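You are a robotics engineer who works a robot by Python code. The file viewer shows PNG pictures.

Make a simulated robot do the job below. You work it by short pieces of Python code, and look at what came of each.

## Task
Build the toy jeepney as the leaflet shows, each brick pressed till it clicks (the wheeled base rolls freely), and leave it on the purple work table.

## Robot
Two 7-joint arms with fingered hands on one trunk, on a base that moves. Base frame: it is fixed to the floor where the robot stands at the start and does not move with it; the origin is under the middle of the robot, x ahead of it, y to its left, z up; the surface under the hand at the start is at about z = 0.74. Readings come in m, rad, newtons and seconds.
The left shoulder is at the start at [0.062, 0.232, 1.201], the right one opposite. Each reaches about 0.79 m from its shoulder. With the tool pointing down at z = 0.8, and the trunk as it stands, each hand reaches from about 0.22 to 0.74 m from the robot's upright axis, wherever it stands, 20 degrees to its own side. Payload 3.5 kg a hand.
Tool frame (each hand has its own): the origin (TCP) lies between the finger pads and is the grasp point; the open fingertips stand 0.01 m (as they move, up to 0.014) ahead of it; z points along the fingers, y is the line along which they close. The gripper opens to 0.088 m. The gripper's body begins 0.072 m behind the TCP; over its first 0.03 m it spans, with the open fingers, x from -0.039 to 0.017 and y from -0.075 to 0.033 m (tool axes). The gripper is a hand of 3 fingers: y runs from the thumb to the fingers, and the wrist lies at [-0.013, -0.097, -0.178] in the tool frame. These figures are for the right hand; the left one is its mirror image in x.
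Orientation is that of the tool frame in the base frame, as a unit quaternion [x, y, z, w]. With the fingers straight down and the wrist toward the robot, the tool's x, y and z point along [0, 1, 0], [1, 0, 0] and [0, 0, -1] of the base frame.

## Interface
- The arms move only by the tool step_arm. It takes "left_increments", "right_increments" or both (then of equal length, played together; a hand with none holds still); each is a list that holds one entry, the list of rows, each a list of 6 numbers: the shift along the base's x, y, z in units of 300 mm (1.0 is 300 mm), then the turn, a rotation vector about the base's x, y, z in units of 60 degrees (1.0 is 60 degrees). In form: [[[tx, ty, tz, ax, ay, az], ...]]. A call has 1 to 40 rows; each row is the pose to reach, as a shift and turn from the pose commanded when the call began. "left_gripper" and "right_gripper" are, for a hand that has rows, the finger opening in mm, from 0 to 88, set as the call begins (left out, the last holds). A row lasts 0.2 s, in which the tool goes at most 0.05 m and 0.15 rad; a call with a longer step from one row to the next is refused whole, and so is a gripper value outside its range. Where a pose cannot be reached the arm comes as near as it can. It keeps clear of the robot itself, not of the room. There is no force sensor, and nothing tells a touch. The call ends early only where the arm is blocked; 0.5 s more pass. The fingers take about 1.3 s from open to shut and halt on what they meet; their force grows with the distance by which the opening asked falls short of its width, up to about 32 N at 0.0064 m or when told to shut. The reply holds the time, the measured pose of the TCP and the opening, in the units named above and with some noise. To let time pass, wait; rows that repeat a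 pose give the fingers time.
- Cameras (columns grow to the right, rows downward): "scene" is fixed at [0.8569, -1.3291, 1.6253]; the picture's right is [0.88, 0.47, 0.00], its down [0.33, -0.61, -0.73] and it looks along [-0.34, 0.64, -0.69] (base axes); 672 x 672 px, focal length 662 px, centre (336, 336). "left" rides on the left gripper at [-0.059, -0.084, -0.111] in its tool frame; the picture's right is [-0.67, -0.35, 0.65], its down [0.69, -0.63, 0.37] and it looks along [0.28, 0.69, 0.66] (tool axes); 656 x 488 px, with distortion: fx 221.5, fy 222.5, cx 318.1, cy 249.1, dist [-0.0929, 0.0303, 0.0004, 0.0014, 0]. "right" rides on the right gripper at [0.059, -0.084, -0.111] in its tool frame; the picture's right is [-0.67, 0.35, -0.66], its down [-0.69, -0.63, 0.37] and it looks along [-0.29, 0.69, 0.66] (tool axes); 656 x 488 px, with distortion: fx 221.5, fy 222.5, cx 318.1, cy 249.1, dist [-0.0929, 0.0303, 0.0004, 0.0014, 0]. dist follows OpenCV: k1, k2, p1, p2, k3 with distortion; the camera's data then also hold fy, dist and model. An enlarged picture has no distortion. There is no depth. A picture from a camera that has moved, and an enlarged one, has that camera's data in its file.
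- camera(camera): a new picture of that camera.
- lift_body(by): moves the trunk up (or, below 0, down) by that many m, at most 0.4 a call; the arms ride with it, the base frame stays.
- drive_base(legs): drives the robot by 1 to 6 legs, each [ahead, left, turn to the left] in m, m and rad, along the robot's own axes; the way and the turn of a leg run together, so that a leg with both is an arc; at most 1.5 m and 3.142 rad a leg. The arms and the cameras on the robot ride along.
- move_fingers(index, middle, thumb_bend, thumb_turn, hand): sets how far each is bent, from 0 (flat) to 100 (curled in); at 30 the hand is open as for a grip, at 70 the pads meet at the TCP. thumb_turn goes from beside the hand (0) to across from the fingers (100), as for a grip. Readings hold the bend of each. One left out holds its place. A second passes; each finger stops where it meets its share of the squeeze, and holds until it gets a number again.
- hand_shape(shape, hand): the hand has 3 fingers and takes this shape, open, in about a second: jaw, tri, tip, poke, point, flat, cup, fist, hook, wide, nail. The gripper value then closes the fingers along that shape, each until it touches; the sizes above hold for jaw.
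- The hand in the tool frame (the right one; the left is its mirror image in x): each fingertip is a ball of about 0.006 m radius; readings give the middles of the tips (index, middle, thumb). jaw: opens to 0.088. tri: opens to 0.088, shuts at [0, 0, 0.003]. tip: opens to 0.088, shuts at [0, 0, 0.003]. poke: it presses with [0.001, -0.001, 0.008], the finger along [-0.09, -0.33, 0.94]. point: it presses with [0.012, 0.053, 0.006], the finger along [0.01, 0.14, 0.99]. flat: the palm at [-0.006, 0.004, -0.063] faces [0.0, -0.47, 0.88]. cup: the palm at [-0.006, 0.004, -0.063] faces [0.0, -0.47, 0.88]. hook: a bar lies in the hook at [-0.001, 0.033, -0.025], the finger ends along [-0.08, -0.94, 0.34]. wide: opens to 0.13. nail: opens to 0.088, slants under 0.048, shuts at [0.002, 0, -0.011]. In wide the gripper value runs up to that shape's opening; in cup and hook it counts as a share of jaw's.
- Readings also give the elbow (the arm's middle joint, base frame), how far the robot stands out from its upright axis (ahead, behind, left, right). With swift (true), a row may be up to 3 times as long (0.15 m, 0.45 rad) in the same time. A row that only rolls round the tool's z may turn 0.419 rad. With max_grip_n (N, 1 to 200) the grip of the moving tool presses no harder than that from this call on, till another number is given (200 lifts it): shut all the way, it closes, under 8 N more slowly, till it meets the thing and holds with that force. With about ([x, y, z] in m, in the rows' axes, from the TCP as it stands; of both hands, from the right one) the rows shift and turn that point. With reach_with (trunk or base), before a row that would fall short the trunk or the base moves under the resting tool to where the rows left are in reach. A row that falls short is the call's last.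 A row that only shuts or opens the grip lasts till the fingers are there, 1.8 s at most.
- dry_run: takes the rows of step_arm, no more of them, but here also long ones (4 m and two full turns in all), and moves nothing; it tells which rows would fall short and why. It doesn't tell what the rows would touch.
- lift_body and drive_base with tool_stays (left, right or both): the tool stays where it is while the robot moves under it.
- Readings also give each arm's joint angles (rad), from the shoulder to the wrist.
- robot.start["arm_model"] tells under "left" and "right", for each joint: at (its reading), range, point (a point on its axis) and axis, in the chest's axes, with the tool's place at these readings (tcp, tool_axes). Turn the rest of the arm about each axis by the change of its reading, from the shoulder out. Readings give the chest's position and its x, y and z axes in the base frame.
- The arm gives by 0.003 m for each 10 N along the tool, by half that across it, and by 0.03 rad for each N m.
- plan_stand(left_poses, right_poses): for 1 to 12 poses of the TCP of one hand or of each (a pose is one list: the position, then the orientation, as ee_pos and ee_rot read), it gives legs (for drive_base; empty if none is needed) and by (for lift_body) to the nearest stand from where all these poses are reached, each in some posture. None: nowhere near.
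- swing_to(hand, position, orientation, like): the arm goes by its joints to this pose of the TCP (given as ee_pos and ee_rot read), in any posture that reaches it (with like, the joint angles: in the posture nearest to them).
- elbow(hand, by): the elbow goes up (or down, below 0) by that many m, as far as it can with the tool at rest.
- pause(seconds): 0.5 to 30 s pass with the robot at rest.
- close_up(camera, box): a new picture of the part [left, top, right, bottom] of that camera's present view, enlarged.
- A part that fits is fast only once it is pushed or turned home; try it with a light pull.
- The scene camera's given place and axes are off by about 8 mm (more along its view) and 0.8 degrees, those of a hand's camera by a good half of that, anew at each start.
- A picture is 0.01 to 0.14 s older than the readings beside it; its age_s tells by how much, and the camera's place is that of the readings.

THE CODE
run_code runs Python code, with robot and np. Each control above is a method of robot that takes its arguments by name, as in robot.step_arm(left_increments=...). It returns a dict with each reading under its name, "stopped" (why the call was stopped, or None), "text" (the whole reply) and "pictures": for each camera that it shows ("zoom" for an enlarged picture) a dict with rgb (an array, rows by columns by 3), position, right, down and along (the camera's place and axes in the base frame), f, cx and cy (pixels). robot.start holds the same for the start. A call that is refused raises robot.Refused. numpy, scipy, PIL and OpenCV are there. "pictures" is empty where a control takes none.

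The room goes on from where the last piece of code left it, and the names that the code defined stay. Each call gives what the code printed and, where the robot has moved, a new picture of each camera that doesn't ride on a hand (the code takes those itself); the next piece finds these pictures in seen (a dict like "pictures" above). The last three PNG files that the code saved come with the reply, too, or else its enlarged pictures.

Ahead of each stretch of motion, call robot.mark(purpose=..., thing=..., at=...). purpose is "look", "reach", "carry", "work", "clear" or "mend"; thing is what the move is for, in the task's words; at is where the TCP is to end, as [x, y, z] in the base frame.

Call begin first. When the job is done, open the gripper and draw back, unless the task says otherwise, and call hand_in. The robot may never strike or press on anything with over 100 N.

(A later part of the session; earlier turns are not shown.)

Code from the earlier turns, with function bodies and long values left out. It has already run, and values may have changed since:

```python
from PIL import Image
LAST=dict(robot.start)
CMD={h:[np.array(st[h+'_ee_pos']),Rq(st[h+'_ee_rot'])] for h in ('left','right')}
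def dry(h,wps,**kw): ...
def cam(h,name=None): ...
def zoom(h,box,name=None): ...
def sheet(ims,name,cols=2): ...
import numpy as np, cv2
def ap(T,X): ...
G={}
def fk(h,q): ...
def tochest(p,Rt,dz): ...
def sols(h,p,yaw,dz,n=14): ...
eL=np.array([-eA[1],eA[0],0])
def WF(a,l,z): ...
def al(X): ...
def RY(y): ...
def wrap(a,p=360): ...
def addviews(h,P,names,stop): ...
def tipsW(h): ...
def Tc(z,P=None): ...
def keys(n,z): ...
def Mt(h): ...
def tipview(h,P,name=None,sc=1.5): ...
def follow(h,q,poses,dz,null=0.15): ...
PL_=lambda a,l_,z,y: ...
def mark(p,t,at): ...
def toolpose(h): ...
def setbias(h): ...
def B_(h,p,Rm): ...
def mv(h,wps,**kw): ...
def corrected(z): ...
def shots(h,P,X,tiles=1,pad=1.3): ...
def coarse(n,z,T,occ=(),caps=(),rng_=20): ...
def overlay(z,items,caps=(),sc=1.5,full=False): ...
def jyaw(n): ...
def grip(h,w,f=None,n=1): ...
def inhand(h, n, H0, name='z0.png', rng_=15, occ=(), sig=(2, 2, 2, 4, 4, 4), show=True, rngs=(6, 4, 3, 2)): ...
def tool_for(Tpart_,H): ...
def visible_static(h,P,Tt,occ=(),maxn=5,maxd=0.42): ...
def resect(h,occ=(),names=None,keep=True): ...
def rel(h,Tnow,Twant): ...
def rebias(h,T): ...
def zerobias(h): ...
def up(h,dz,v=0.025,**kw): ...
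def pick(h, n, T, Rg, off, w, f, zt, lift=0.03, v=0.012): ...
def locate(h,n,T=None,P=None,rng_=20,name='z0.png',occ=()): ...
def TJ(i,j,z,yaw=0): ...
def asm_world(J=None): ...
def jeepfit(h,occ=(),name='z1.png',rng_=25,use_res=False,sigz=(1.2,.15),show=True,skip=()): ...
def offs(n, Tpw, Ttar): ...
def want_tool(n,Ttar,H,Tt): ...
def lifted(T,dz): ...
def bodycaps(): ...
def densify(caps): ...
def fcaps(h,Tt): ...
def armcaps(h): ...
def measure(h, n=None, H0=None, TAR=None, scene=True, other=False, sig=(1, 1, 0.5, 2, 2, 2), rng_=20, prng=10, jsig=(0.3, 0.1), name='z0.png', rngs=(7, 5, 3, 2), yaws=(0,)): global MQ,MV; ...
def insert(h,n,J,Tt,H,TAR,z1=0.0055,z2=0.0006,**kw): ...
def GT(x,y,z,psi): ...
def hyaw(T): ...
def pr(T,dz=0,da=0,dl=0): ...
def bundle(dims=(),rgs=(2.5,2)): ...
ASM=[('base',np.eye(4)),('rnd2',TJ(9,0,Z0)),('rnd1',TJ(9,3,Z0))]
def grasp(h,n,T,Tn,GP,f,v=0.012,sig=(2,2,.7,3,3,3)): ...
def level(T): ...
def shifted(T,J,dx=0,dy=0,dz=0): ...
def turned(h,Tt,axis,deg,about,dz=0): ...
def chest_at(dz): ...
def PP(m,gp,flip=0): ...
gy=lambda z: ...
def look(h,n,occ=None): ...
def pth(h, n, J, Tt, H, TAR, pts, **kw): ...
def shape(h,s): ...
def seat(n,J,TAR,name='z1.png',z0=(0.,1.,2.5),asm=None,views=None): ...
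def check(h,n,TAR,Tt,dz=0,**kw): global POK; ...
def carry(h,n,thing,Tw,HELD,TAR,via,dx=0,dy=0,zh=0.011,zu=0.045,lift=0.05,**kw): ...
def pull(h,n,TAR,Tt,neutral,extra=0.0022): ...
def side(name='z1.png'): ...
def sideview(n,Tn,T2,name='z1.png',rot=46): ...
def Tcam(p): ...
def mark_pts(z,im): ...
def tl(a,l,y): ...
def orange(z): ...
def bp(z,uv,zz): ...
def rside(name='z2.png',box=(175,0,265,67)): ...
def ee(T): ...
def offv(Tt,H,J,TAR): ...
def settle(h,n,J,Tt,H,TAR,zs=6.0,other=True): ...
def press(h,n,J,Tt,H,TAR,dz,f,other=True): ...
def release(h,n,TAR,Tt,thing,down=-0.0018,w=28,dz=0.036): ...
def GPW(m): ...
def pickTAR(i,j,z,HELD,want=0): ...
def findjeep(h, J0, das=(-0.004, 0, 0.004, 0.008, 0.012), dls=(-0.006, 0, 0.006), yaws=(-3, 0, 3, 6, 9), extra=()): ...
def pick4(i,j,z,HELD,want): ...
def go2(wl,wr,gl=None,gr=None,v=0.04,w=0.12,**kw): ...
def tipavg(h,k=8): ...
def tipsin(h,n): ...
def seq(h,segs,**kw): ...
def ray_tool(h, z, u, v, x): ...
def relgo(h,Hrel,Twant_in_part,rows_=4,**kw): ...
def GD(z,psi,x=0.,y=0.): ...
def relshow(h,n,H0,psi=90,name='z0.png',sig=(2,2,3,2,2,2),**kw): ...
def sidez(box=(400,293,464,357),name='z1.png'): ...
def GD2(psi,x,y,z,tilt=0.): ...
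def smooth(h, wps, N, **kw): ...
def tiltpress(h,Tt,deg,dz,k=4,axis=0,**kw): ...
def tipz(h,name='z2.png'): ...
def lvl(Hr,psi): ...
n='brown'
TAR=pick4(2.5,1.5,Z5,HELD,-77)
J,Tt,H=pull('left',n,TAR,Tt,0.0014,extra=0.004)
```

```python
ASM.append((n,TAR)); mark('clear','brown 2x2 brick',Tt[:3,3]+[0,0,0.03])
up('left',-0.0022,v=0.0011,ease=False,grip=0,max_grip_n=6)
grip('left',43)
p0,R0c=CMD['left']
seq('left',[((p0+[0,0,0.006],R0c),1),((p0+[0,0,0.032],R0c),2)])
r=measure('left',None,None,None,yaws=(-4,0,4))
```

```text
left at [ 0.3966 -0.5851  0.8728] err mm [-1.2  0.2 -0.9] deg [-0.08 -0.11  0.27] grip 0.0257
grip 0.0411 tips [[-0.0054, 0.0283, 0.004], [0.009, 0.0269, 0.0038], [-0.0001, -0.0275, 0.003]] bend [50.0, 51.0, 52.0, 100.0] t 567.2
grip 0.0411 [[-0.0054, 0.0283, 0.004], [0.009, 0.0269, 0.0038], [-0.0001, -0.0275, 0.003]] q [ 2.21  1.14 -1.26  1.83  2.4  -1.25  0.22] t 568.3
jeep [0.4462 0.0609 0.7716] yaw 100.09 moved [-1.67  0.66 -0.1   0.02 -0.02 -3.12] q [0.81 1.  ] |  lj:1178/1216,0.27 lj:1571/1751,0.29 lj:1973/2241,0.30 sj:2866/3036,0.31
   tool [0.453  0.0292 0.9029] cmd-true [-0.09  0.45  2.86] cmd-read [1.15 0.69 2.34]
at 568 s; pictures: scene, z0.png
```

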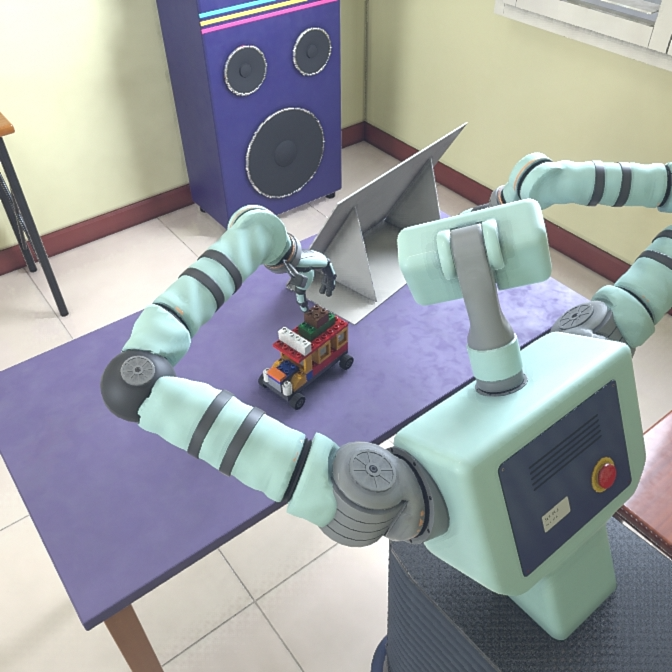

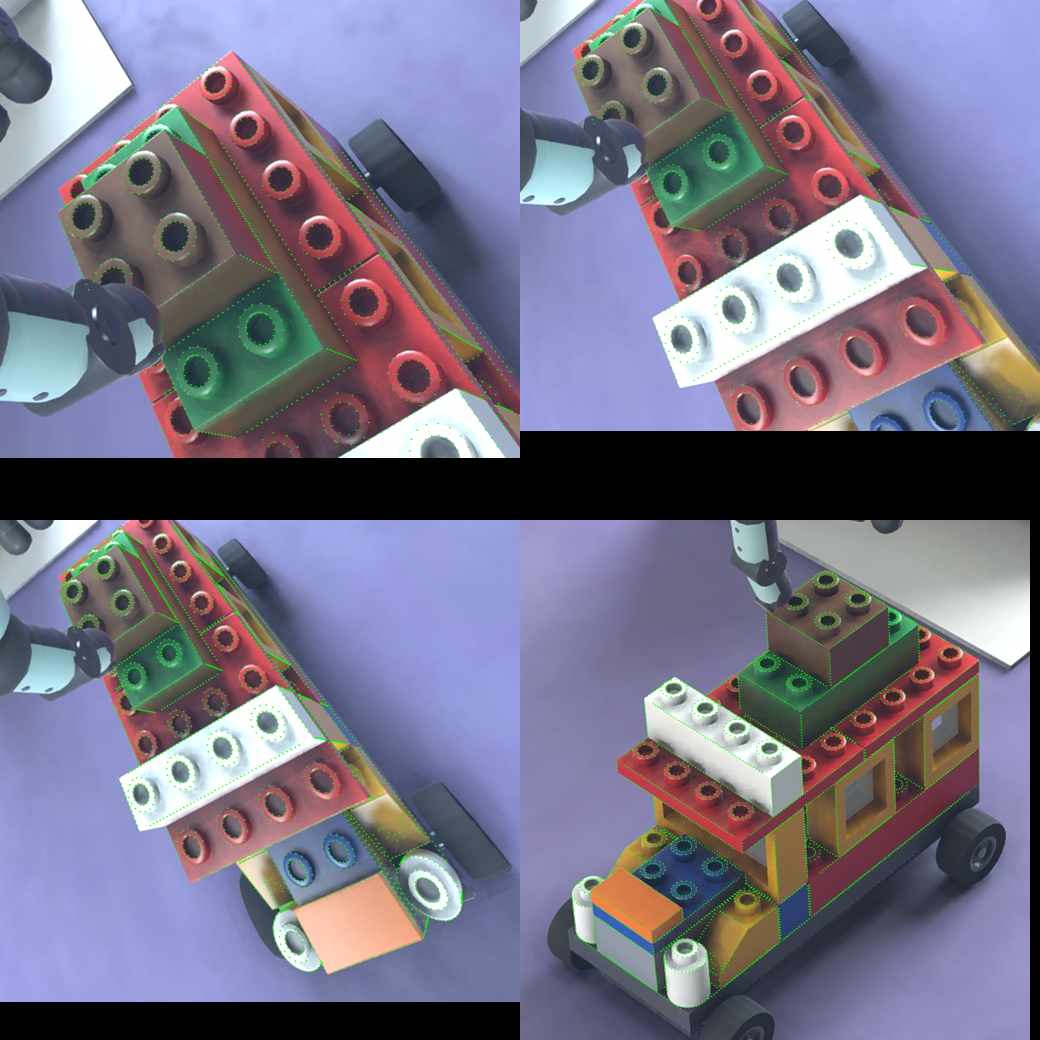

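```python
import io,contextlib
def audit(h,names=None,**kw):
    global ASM
    full=list(ASM); out={}
    for m,T in full[1:]:
        if names and m not in names: continue
        ASM[:]=[x for x in full if x[0]!=m]
        buf=io.StringIO()
        try:
            with contextlib.redirect_stdout(buf):
                check(h,m,T,toolpose(h)[0],other=False,jsig=(0.3,0.1),**kw)
            print([l for l in buf.getvalue().split('\n') if 'SEAT' in l][-1])
        except Exception as e: print(m,'not measured',repr(e)[:80])
        finally: ASM[:]=full
audit('left')
```

```text
SEAT rnd2 z -0.05 xy [-0.05  0.01] tilt [-0.56 -0.04 -0.  ] corners [ 0.02 -0.14  0.03 -0.13] fit 98 125 0.31
   SEAT rnd1 z 0.09 xy [-0.08 -0.01] tilt [-0.36 -0.24  0.  ] corners [0.11 0.01 0.18 0.08] fit 103 178 0.67
   SEAT slope1 z -0.48 xy [-0.    0.03] tilt [ 0.73 -0.37  0.12] corners [-0.68 -0.48 -0.48 -0.27] fit 80 88 0.18
   SEAT slope2 z 0.29 xy [-0.09 -0.  ] tilt [-0.33  0.36 -0.06] corners [0.44 0.35 0.24 0.15] fit 111 179 0.5
   SEAT gray z 0.08 xy [-0.07  0.01] tilt [-0.66  0.11 -0.09] corners [ 0.31 -0.06  0.22 -0.15] fit 97 102 0.19
   SEAT blue z -0.13 xy [-0.    0.05] tilt [ 0.94  0.17 -0.17] corners [-0.17  0.09 -0.36 -0.1 ] fit 58 70 0.23
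red1 not measured ValueError('need at least one array to concatenate')
   SEAT red2 z 0.07 xy [0.01 0.04] tilt [ 0.17 -0.18  0.11] corners [-0.1  -0.06  0.19  0.24] fit 199 249 0.22
   SEAT bplate z -0.12 xy [-0.01  0.02] tilt [-0.24  0.15 -0.1 ] corners [ 0.01 -0.12 -0.11 -0.24] fit 300 375 0.36
   SEAT tile z -0.17 xy [ 0.06 -0.08] tilt [ 0.31  0.12 -0.02] corners [-0.18 -0.09 -0.25 -0.16] fit 162 180 0.26
   SEAT shield z 0.24 xy [0.02 0.02] tilt [ 0.1  -0.06  0.03] corners [0.19 0.22 0.26 0.29] fit 140 140 0.17
win4 not measured ValueError('need at least one array to concatenate')
win3 not measured ValueError('need at least one array to concatenate')
   SEAT win2 z 0.26 xy [ 0.01 -0.02] tilt [-0.01 -0.3  -0.01] corners [0.18 0.18 0.34 0.34] fit 149 159 0.21
   SEAT win1 z 0.26 xy [ 0.03 -0.05] tilt [-0.05 -0.09 -0.08] corners [0.24 0.23 0.29 0.27] fit 165 171 0.19
   SEAT rpl2 z 0.04 xy [-0.04  0.07] tilt [-0.    0.18  0.12] corners [ 0.14  0.14 -0.06 -0.06] fit 368 452 0.33
   SEAT rpl1 z 0.1 xy [-0.07 -0.03] tilt [-0.15 -0.   -0.04] corners [0.18 0.01 0.18 0.02] fit 562 681 0.34
   SEAT white z -0.05 xy [-0.02  0.06] tilt [-0.11 -0.02 -0.05] corners [-0.04 -0.07 -0.02 -0.05] fit 486 515 0.17
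   SEAT green z 0.16 xy [-0.01 -0.02] tilt [ 0.07 -0.35 -0.09] corners [-0.05 -0.01  0.34  0.37] fit 435 539 0.34
   SEAT brown z -0.07 xy [ 0.06 -0.  ] tilt [ 0.3   0.08 -0.08] corners [-0.14  0.03 -0.18 -0.01] fit 417 493 0.33
at 568 s; pictures: z0.png, z1.png
```

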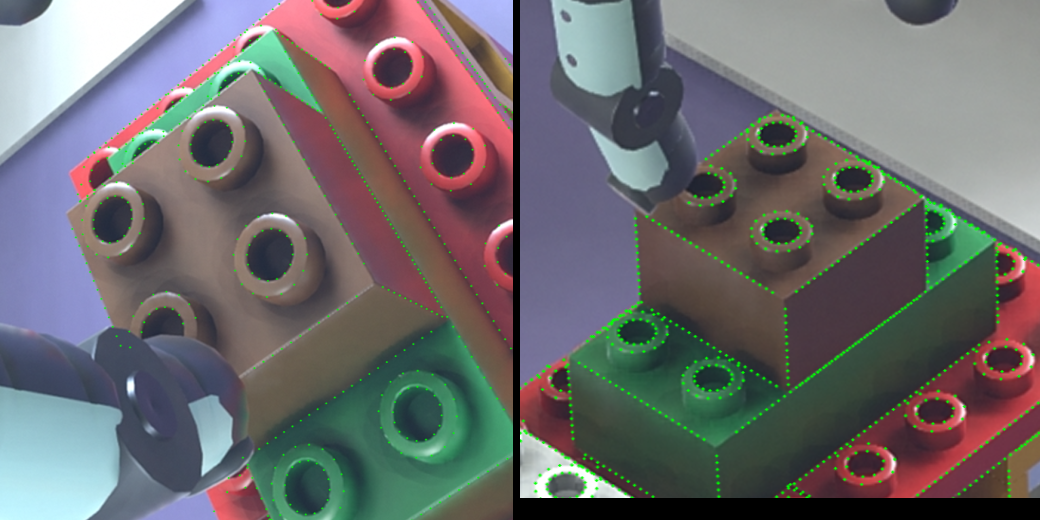

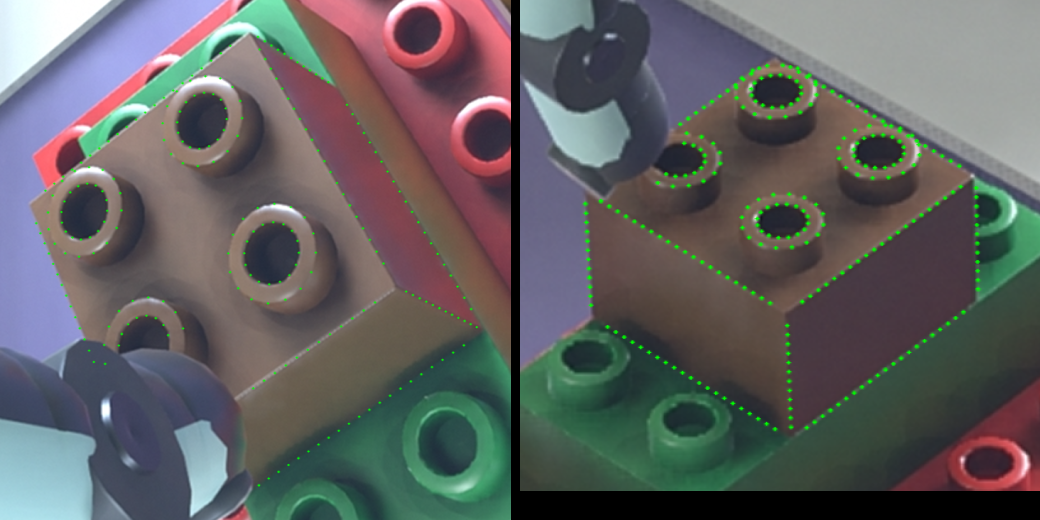

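```python
mark('clear','toy jeepney',WF(0.40,0.29,0.93))
wl=[(CMD['left'][0]+[0,0,0.025]+eL*0.04,CMD['left'][1]),(WF(0.40,0.29,0.93),RY(-72))]
wr=[(CMD['right'][0]+[0,0,0.02]-eL*0.02,CMD['right'][1])]
print(dry('left',wl),dry('right',wr))
go2(wl,wr,88,88,v=0.035,max_grip_n=30.)
r=measure('left',None,None,None,other=True)
z=zoom('scene',(250,295,366,411)); Image.fromarray(cv2.resize(z['rgb'],None,fx=1.6,fy=1.6,interpolation=cv2.INTER_CUBIC)).save('z1.png')
X=ap(G['base'],np.array([[x,y,zz] for x in (-.09,.09) for y in (-.05,.05) for zz in (-.032,.11)]))
ims=[]
for h in ('left','right'):
    Tt_,P_=toolpose(h)
    try: ims.append(shots(h,P_,X,pad=1.0)['rgb'])
    except Exception as e: print(h,e); ims.append(P_['rgb'])
sheet([cv2.resize(i,None,fx=520/max(i.shape),fy=520/max(i.shape)) for i in ims],'z2.png',2)
```

```text
every row is in reach every row is in reach
left [0.4002 0.2899 0.9294] err [-0.1  0.1 -0.6] [-0.12 -0.22 -0.15] grip 0.0831 [[-0.0052, 0.051, 0.0021], [0.0099, 0.0494, 0.0038], [0.0, -0.0501, 0.0011]] q [ 2.   1.9 -1.1  2.   2.9 -1.6 -0.2]
right [ 0.3847 -0.2909  0.9187] err [ 0.6  0.7 -1.3] [-0.01 -0.16 -0.04] grip 0.0813 [[0.0048, 0.0485, 0.003], [-0.0086, 0.0489, 0.0036], [0.0004, -0.0508, 0.0011]] q [ 1.4  2.2 -0.5  2.3  2.3 -1.2  0.9]
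jeep [0.4462 0.061  0.7717] yaw 100.06 moved [-0.03  0.11 -0.04 -0.02 -0.01 -0.03] q [0.81 1.  ] |  lj:1558/1738,0.31 lj:2027/2247,0.31 lj:2108/2304,0.32 sj:2875/3058,0.32 rj:1484/1562,0.25
   tool [0.3994 0.2902 0.9281] cmd-true [ 0.64 -0.21  1.92] cmd-read [-0.18  0.08  0.6 ]
at 576 s; pictures: scene, z0.png, z1.png, z2.png
```

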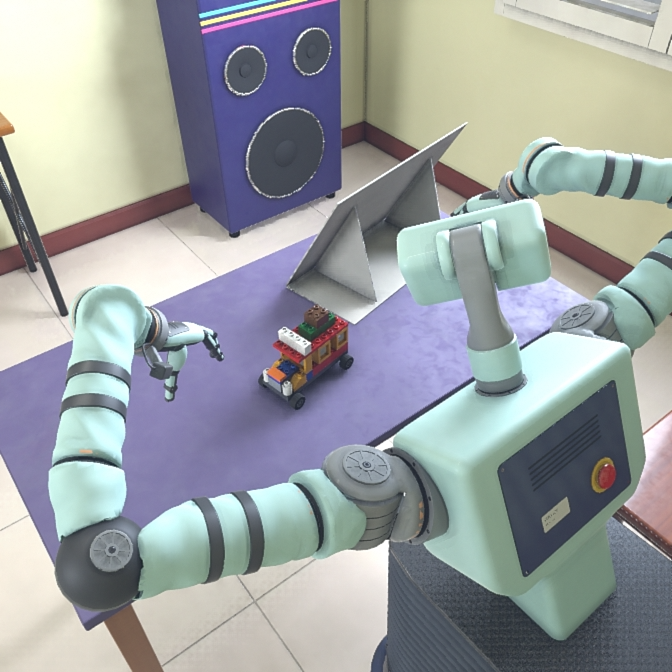

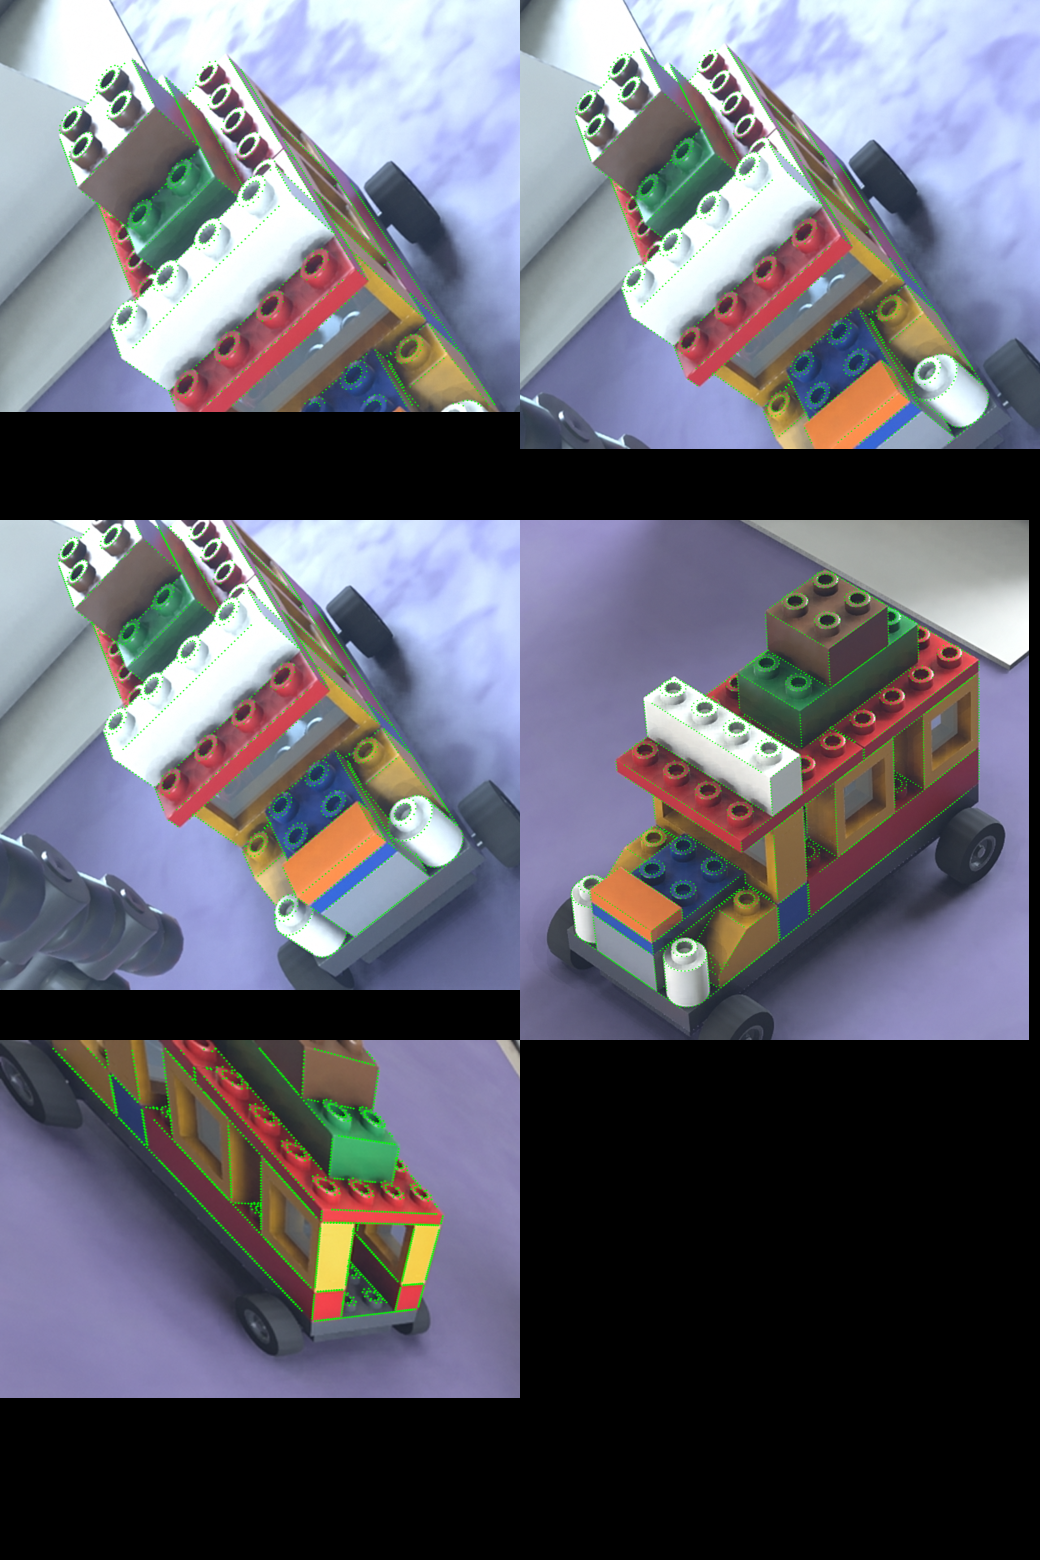

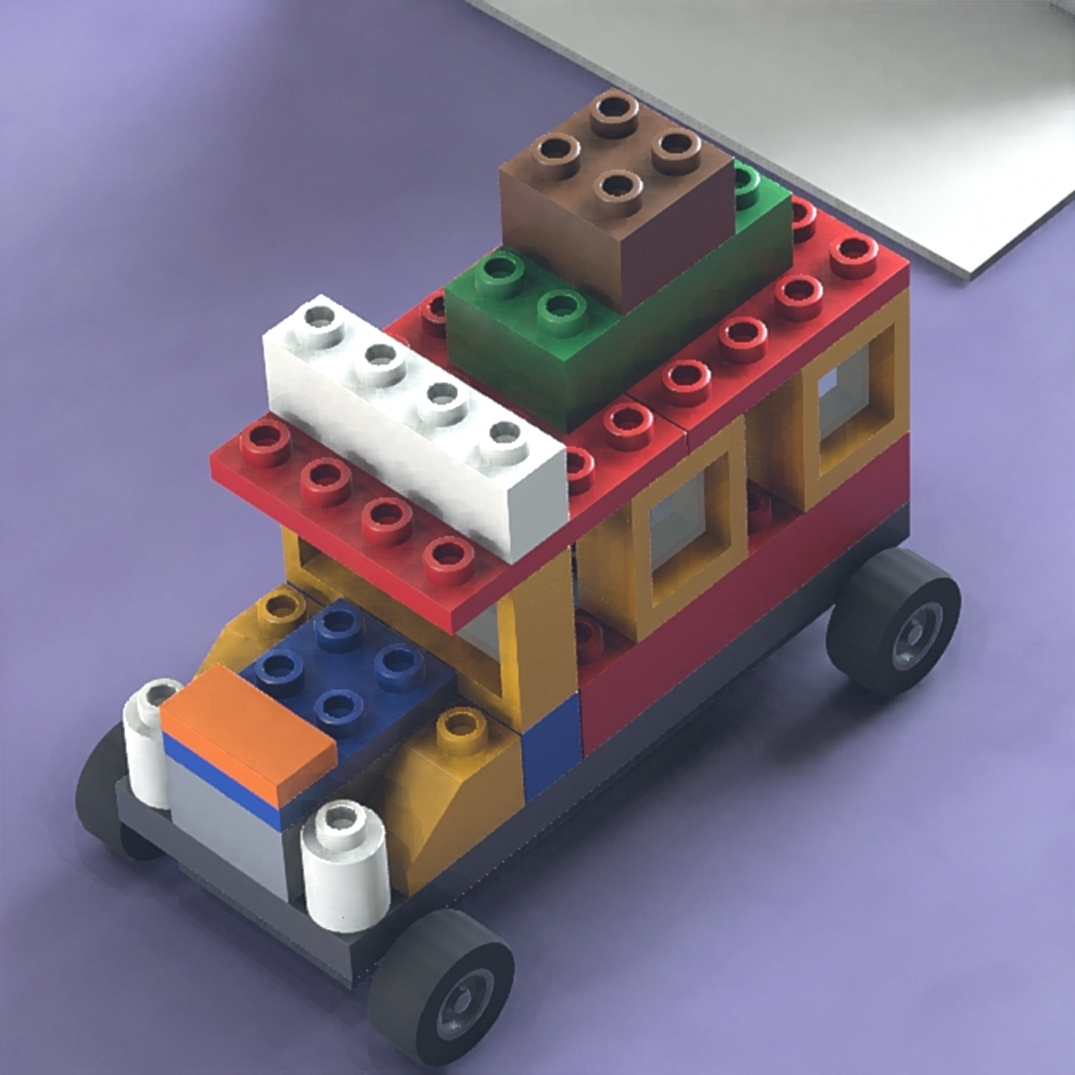

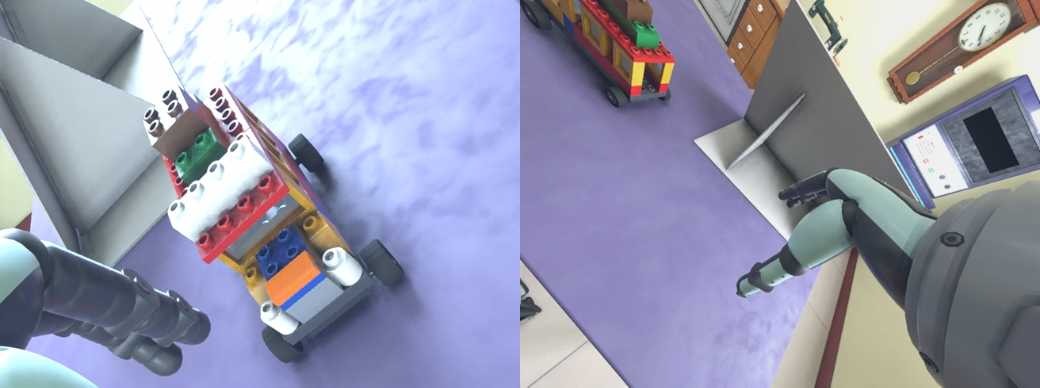

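```python
Tt_,P_=toolpose('right')
X=ap(G['base'],np.array([[x,y,zz] for x in (-.082,-.06) for y in (-.034,.034) for zz in (-.008,.088)]))
z=shots('right',P_,X,pad=1.1); Image.fromarray(cv2.resize(z['rgb'],None,fx=1.6,fy=1.6,interpolation=cv2.INTER_CUBIC)).save('z0.png')
a=robot.start['pictures']['scene']['rgb']; b=cam('scene')['rgb']
Image.fromarray(np.hstack([a,b])).save('z1.png')
print(len(ASM)-1,'parts on the base')
```

```text
20 parts on the base
at 579 s; pictures: z0.png, z1.png
```

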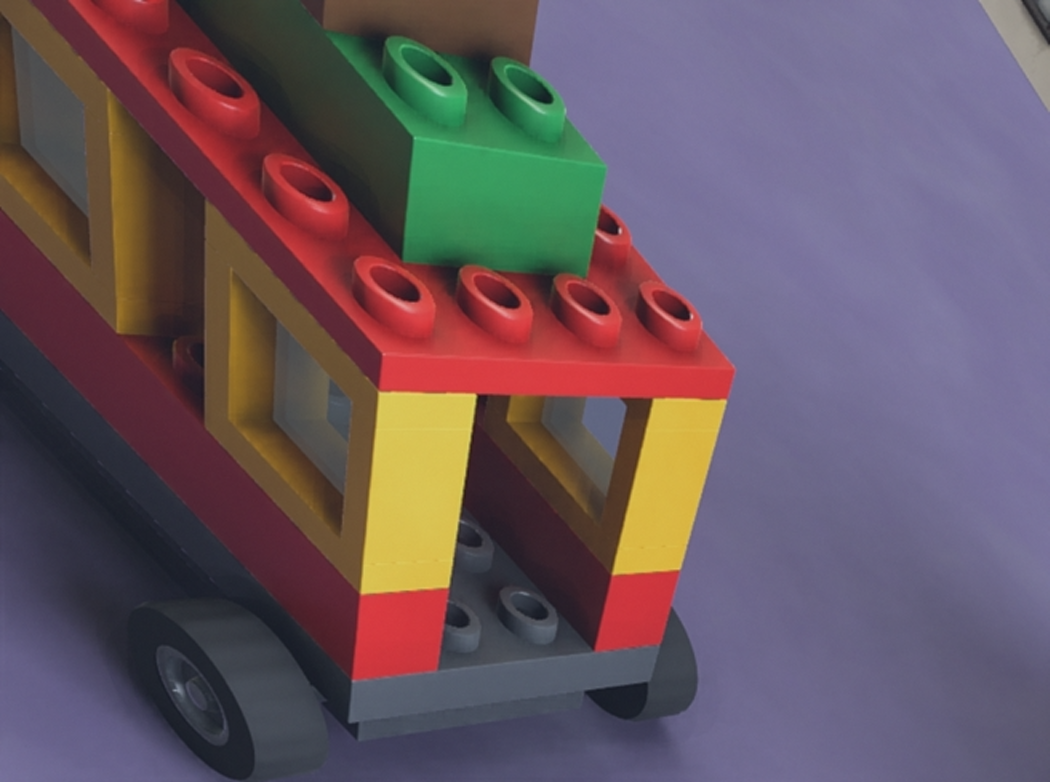

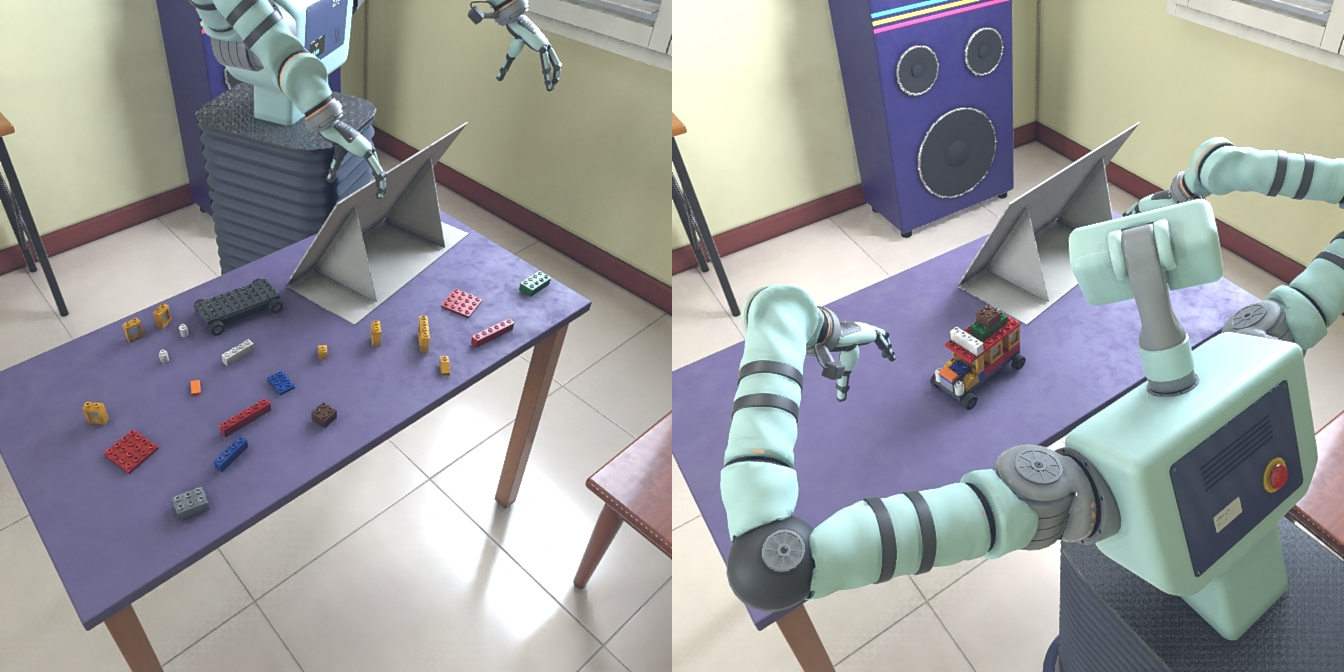

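Request:
hand_in()

```text
Handed in.
```

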